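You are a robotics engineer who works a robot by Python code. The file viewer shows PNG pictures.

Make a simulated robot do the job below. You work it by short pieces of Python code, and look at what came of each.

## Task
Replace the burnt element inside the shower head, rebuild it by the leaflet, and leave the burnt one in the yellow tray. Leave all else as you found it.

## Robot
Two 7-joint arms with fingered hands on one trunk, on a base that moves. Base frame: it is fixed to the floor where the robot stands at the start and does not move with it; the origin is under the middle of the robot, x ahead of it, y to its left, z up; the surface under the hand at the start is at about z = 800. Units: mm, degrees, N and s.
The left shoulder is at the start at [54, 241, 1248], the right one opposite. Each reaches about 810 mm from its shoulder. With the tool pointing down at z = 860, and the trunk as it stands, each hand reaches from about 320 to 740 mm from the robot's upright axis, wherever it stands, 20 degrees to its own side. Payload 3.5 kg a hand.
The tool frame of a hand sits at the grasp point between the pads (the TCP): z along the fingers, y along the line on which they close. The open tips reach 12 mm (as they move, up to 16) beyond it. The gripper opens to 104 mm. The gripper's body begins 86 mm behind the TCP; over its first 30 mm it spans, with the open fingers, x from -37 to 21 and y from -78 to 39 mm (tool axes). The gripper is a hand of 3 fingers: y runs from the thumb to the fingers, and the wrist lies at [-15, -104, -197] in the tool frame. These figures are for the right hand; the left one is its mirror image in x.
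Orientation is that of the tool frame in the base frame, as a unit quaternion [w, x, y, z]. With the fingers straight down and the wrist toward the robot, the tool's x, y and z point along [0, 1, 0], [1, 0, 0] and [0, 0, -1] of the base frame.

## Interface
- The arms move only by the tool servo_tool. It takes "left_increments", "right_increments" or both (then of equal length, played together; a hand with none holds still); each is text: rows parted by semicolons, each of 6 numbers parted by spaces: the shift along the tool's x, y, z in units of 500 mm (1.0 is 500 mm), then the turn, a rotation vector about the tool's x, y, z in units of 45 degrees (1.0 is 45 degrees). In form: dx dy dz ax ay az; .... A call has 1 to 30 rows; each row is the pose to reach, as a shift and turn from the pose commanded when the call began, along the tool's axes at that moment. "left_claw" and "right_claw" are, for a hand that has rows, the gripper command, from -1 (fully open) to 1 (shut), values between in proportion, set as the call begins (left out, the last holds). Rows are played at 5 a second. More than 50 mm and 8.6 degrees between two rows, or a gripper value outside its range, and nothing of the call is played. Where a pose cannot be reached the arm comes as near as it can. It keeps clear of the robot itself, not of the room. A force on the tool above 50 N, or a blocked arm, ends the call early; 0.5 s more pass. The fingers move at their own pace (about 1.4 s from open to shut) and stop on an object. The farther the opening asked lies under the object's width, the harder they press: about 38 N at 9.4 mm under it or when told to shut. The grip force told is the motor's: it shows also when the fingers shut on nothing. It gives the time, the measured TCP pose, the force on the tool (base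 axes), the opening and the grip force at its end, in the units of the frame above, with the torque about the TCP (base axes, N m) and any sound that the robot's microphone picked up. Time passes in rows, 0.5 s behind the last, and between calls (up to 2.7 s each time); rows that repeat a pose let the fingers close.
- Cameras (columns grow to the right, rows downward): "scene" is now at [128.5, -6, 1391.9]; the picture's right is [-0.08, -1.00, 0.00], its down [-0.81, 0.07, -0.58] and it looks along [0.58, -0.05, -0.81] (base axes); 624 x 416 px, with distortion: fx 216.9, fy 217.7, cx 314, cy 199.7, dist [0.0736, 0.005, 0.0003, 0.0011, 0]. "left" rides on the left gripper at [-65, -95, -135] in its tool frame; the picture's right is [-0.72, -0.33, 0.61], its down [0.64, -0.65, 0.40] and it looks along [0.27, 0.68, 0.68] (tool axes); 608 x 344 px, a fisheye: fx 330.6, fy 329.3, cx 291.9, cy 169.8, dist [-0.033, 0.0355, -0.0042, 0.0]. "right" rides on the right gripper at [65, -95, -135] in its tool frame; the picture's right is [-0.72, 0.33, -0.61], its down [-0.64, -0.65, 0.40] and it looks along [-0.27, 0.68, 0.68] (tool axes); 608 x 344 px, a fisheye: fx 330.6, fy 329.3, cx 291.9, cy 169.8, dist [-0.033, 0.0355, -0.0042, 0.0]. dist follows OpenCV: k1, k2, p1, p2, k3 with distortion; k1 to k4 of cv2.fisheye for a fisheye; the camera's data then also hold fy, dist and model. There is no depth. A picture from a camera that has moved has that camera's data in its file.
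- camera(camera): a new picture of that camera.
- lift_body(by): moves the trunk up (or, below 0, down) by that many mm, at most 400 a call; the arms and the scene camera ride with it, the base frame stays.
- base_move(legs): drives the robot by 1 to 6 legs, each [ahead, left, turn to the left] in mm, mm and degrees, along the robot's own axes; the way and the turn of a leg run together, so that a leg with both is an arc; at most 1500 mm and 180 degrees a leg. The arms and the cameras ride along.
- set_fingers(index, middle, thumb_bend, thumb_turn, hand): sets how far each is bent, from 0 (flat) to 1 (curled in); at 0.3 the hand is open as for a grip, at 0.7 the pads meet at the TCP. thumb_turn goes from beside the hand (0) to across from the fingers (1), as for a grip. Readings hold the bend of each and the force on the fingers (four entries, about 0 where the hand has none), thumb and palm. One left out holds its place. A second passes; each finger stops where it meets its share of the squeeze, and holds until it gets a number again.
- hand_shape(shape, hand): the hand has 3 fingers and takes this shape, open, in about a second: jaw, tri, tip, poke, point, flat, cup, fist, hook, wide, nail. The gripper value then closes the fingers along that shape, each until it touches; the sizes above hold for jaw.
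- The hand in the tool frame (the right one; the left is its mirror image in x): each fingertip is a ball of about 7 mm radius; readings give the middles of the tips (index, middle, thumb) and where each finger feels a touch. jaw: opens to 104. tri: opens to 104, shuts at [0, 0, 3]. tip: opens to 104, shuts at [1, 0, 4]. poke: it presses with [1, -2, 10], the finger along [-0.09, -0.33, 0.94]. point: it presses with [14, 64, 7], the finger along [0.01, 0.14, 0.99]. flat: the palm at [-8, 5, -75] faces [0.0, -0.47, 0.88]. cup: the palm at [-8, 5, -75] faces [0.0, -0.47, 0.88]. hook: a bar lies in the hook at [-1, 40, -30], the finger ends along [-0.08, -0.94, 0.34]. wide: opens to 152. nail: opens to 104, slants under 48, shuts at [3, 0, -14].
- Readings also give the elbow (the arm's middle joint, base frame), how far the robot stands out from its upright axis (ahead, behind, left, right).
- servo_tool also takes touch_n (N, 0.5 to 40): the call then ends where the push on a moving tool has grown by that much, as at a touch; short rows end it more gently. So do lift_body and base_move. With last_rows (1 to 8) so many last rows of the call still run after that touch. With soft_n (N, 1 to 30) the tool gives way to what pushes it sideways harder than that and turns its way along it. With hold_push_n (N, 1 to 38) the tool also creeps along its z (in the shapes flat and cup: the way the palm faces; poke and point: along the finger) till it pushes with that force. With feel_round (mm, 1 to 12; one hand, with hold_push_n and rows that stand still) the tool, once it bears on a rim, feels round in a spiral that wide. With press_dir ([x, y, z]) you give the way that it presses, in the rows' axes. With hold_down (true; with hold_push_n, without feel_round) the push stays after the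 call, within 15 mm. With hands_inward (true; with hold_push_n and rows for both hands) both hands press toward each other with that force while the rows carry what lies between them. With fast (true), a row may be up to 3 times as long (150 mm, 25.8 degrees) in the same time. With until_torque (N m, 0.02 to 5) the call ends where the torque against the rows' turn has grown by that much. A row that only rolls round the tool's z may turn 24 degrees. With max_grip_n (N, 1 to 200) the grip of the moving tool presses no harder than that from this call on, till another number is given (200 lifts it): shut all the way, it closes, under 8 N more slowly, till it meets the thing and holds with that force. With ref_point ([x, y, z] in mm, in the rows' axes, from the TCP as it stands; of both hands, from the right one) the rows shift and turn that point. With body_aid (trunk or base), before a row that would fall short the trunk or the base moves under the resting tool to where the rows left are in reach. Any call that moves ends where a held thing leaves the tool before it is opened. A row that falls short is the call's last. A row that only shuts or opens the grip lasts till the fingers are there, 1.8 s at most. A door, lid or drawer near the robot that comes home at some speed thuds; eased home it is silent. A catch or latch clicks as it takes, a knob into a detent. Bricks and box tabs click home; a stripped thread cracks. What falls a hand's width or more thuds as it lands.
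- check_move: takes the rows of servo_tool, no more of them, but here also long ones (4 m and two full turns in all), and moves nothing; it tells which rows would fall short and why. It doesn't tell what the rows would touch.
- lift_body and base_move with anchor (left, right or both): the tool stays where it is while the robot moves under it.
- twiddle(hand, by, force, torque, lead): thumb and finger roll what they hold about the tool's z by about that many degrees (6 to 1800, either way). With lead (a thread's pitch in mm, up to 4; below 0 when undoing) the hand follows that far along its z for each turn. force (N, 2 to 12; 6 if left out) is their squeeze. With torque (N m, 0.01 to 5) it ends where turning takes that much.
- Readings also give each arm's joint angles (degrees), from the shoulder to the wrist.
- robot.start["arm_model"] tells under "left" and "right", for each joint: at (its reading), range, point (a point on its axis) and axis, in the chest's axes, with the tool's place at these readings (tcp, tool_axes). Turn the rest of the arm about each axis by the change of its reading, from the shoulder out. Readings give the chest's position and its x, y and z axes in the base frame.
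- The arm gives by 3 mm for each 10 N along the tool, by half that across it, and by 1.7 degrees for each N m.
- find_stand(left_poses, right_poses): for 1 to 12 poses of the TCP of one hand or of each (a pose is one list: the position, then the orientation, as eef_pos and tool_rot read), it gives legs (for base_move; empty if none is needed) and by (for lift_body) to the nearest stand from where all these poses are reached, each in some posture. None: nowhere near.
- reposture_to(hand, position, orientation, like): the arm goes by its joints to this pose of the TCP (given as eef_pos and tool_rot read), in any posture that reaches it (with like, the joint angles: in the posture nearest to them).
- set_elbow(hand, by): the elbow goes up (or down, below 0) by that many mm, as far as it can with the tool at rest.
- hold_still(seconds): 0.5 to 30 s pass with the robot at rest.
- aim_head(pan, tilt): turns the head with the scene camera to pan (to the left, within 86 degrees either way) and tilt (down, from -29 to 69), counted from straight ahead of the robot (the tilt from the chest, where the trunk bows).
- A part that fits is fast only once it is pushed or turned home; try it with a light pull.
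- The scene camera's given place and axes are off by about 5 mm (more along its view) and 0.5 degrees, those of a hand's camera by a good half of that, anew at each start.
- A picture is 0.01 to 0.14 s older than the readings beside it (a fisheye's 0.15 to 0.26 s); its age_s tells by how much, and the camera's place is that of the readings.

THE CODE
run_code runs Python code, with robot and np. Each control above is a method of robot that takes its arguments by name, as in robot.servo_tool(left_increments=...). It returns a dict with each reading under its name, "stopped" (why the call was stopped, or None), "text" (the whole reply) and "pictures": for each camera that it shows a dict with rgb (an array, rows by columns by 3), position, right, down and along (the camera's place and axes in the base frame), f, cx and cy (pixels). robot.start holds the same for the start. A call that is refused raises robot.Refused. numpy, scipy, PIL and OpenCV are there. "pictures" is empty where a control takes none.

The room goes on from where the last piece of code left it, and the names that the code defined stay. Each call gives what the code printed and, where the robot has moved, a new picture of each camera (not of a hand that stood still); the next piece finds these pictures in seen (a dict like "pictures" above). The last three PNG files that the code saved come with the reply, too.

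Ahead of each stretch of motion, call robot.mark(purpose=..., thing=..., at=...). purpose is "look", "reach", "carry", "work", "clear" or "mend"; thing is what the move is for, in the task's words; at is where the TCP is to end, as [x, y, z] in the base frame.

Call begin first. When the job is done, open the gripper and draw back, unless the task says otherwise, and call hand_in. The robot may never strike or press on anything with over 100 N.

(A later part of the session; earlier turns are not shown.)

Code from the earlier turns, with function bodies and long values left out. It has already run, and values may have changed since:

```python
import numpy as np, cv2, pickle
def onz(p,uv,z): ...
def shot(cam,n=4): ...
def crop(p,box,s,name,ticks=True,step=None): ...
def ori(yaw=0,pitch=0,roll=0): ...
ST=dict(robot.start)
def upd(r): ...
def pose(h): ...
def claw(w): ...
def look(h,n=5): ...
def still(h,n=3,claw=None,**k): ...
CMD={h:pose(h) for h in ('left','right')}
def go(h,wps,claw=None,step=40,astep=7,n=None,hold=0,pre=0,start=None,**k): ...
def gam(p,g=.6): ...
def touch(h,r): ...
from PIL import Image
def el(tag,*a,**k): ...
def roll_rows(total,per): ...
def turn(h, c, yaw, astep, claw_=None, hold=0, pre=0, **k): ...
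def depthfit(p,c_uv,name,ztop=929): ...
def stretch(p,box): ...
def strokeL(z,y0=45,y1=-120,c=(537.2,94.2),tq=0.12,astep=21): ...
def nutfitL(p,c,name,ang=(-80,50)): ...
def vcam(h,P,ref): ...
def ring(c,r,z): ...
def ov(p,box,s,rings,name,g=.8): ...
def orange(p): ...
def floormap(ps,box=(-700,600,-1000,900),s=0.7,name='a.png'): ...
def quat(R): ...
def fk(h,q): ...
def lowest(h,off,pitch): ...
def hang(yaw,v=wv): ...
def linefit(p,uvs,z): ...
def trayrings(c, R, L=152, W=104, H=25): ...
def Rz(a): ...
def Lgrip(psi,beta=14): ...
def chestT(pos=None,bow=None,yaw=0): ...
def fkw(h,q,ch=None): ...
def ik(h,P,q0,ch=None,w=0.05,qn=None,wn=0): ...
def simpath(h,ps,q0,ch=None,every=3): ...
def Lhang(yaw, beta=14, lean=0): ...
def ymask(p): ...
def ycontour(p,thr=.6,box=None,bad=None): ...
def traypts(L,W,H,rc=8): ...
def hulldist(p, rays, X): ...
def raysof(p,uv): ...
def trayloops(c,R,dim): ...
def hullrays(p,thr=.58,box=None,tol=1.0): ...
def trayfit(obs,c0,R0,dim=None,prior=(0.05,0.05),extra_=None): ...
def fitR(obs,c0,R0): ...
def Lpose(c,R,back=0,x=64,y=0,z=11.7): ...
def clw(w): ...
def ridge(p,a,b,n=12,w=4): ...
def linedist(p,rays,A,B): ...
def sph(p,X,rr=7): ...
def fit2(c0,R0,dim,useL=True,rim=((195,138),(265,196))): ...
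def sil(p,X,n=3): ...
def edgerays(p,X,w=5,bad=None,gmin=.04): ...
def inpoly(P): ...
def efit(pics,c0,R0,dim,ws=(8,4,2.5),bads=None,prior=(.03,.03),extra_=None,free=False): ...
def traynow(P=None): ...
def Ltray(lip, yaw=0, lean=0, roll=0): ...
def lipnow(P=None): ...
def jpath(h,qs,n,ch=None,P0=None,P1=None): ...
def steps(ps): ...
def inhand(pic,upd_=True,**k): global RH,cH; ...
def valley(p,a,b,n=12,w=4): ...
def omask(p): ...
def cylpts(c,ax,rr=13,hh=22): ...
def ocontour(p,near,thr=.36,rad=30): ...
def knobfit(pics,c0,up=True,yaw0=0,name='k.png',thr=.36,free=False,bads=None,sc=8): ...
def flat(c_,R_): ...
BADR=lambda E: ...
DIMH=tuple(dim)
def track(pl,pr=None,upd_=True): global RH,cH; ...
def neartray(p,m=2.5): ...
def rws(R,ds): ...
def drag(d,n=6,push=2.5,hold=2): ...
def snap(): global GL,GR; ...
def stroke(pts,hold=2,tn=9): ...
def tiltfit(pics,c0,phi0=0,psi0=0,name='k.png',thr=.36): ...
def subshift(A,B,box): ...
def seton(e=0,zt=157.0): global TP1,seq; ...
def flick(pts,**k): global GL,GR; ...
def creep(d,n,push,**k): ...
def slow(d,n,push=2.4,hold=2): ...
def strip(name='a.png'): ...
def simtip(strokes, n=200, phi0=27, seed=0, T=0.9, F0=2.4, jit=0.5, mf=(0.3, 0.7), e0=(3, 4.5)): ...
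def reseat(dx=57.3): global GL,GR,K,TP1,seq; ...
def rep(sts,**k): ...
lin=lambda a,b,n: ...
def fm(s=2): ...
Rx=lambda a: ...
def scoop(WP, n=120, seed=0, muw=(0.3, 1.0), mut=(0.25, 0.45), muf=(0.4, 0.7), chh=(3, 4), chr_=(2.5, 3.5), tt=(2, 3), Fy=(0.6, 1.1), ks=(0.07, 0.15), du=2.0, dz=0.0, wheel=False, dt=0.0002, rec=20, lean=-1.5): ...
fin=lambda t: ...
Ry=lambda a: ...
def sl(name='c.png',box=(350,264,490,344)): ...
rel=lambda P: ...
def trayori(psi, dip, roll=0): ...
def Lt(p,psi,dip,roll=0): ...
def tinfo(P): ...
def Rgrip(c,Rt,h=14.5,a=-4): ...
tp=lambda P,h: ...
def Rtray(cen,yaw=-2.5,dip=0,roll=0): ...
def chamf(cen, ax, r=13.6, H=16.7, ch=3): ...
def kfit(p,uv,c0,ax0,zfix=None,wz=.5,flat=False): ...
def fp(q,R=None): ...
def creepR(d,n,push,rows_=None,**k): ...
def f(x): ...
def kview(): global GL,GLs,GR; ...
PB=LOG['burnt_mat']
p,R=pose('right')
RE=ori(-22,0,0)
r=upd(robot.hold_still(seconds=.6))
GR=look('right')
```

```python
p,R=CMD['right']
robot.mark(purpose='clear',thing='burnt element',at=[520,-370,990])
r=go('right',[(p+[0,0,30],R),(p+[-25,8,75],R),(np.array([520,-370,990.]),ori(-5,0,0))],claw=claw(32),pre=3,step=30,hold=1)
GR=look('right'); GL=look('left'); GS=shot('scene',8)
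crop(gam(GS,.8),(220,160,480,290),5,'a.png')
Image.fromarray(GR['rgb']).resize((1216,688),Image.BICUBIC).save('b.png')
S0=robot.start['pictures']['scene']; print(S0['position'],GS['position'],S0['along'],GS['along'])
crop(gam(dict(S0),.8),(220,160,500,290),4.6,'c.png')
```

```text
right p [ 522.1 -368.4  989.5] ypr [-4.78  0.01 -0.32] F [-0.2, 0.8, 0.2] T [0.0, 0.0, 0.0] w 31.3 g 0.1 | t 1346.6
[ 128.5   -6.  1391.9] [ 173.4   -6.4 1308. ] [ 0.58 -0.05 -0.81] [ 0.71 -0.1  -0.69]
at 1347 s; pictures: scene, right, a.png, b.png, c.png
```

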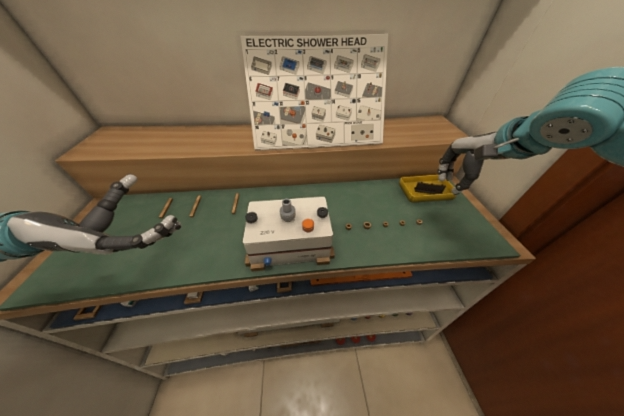

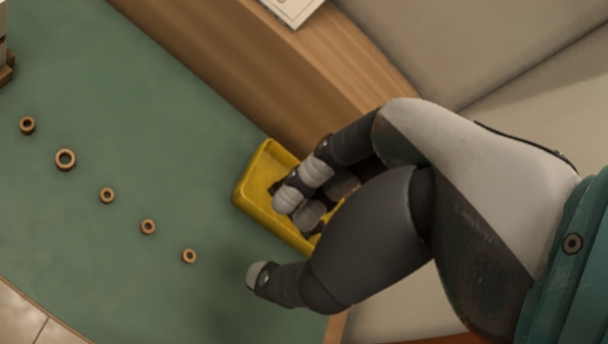

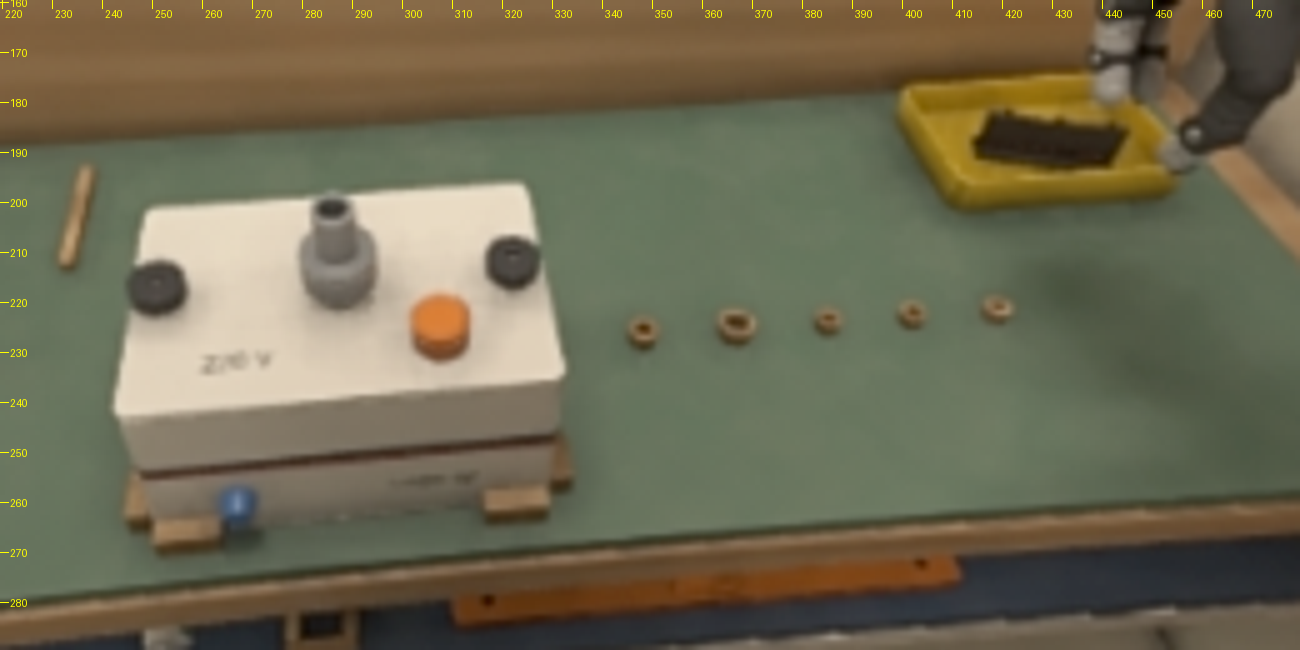

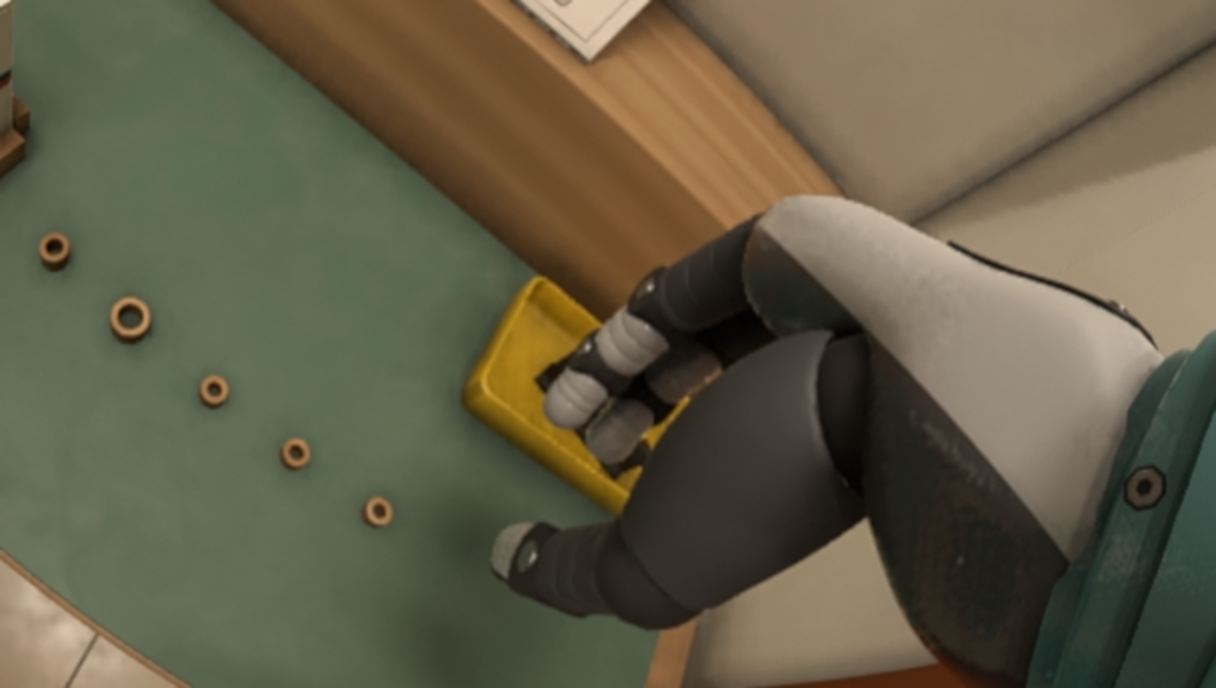

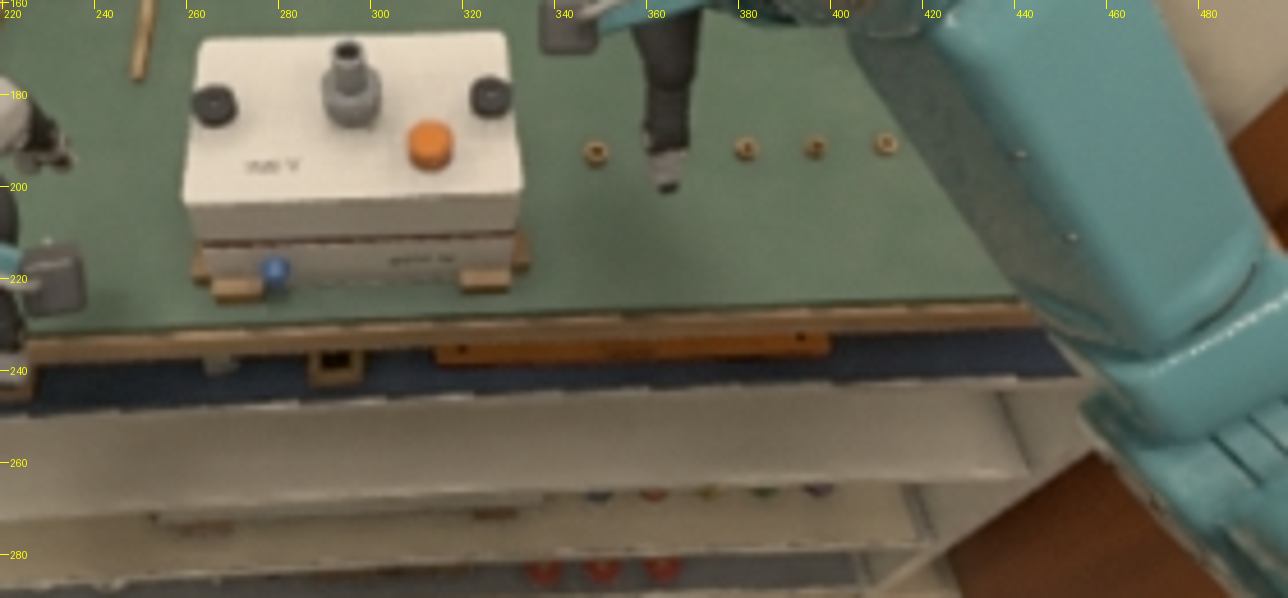

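```python
try:
    P0=dict(S0); P0.setdefault('fy',217.7); P0.setdefault('dist',GS['dist']); 
    for nm,a,b,z in [('knob',(313,189.5),(307.6,223.3),936),('nutL',(266,181.5),(250.8,216),929),('nutR',(326.3,179.8),(322,210.8),929),('inlet',(295,170.8),(286,201),969),('holder1',(349,192.3),(348.3,225.3),820),('holder5',(412,190.5),(419,220.6),820)]:
        print(nm,np.round(onz(P0,a,z),1),np.round(onz(GS,b,z),1))
except Exception as e: print(e)
c,Rt,_,ob=efit([GR],np.array([681,-460,815.]),trayori(-92.5,0,0),DIMH,ws=(8,4,2),extra_=lambda c_,R_:np.r_[(R_[:2,2])*300,(c_[2]-815)*1]); print(c,np.degrees(np.arctan2(Rt[1,0],Rt[0,0]))-90)
M=np.vstack([S0['rgb'],GS['rgb']]); Image.fromarray(M).resize((1092,1456),Image.BICUBIC).save('a.png')
print(ST['left_contact_force'],ST['right_contact_force'],ST['left_gripper_width'],ST['right_gripper_width'])
```

```text
knob [486.4 -32.  936. ] [483.  -33.9 936. ]
nutL [530.3  95.6 929. ] [528.6  93.8 929. ]
nutR [523.2 -72.2 929. ] [522.5 -72.9 929. ]
inlet [526.6  12.5 969. ] [525.9   9.1 969. ]
holder1 [ 556.2 -156.6  820. ] [ 556.6 -157.9  820. ]
holder5 [ 546.7 -362.5  820. ] [ 547.9 -364.   820. ]
 efit [-2.3  2.1  4.8  0.   0.   1.   0.   0.   0. ] med 0.08 [72]
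[ 678.74 -457.86  819.81] -1.4942900336150586
[-0.6, 1.3, 0.0] [-0.2, 0.8, 0.2] 124.1 31.3
at 1347 s; pictures: a.png
```

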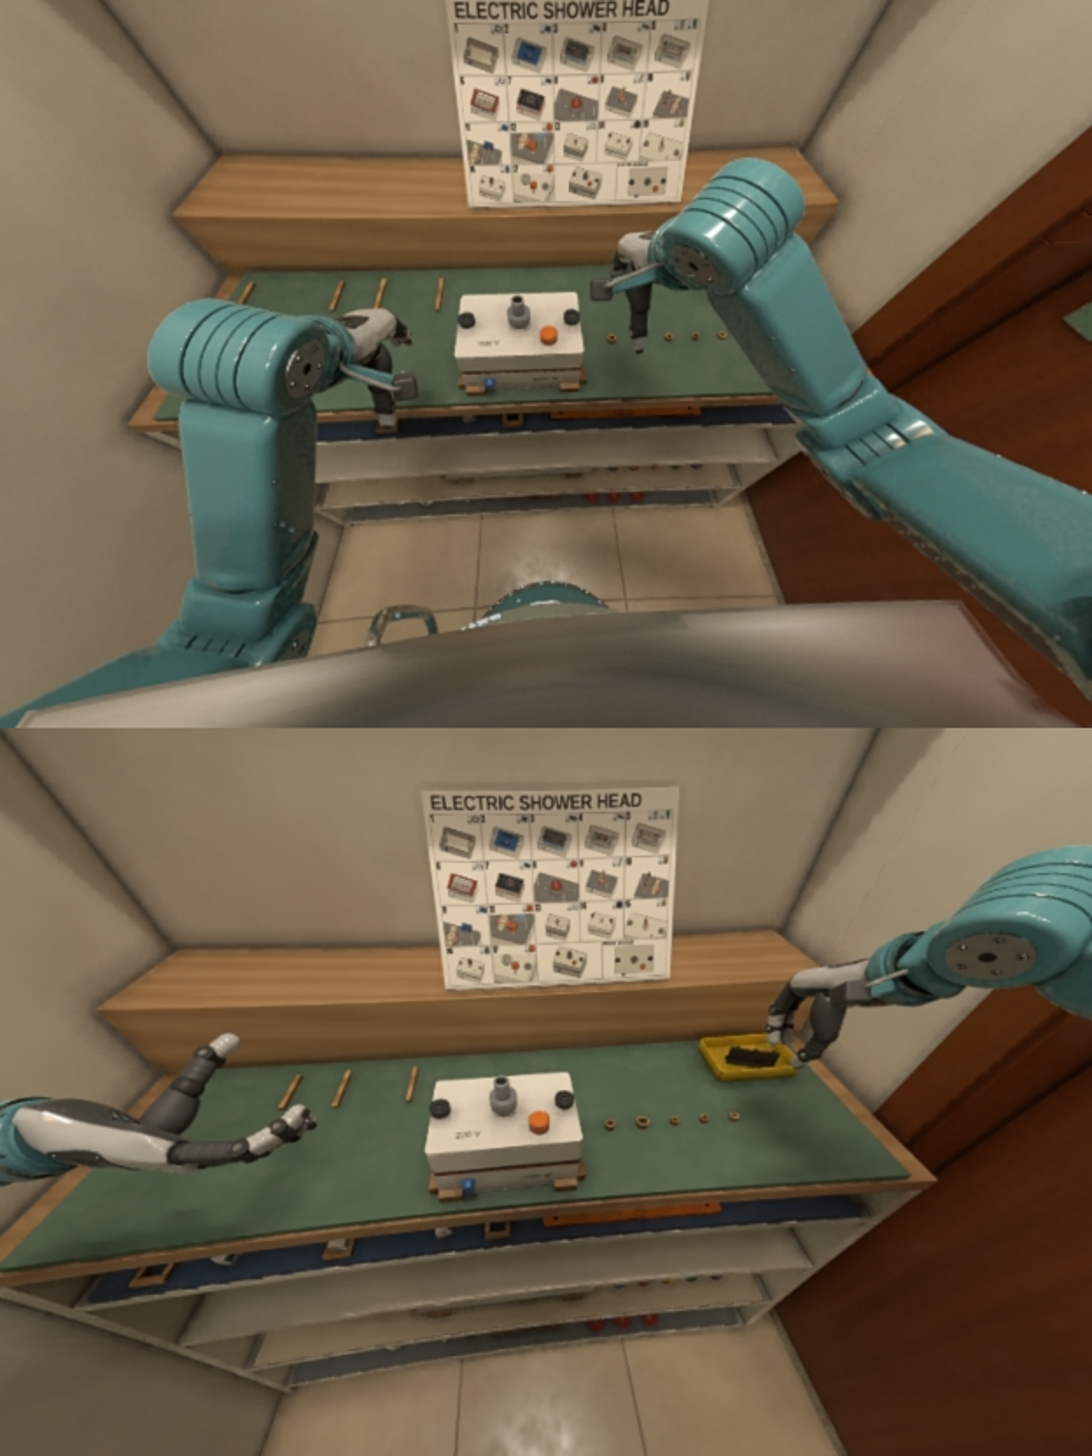

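Request:
hand_in()

```text
Handed in.
```

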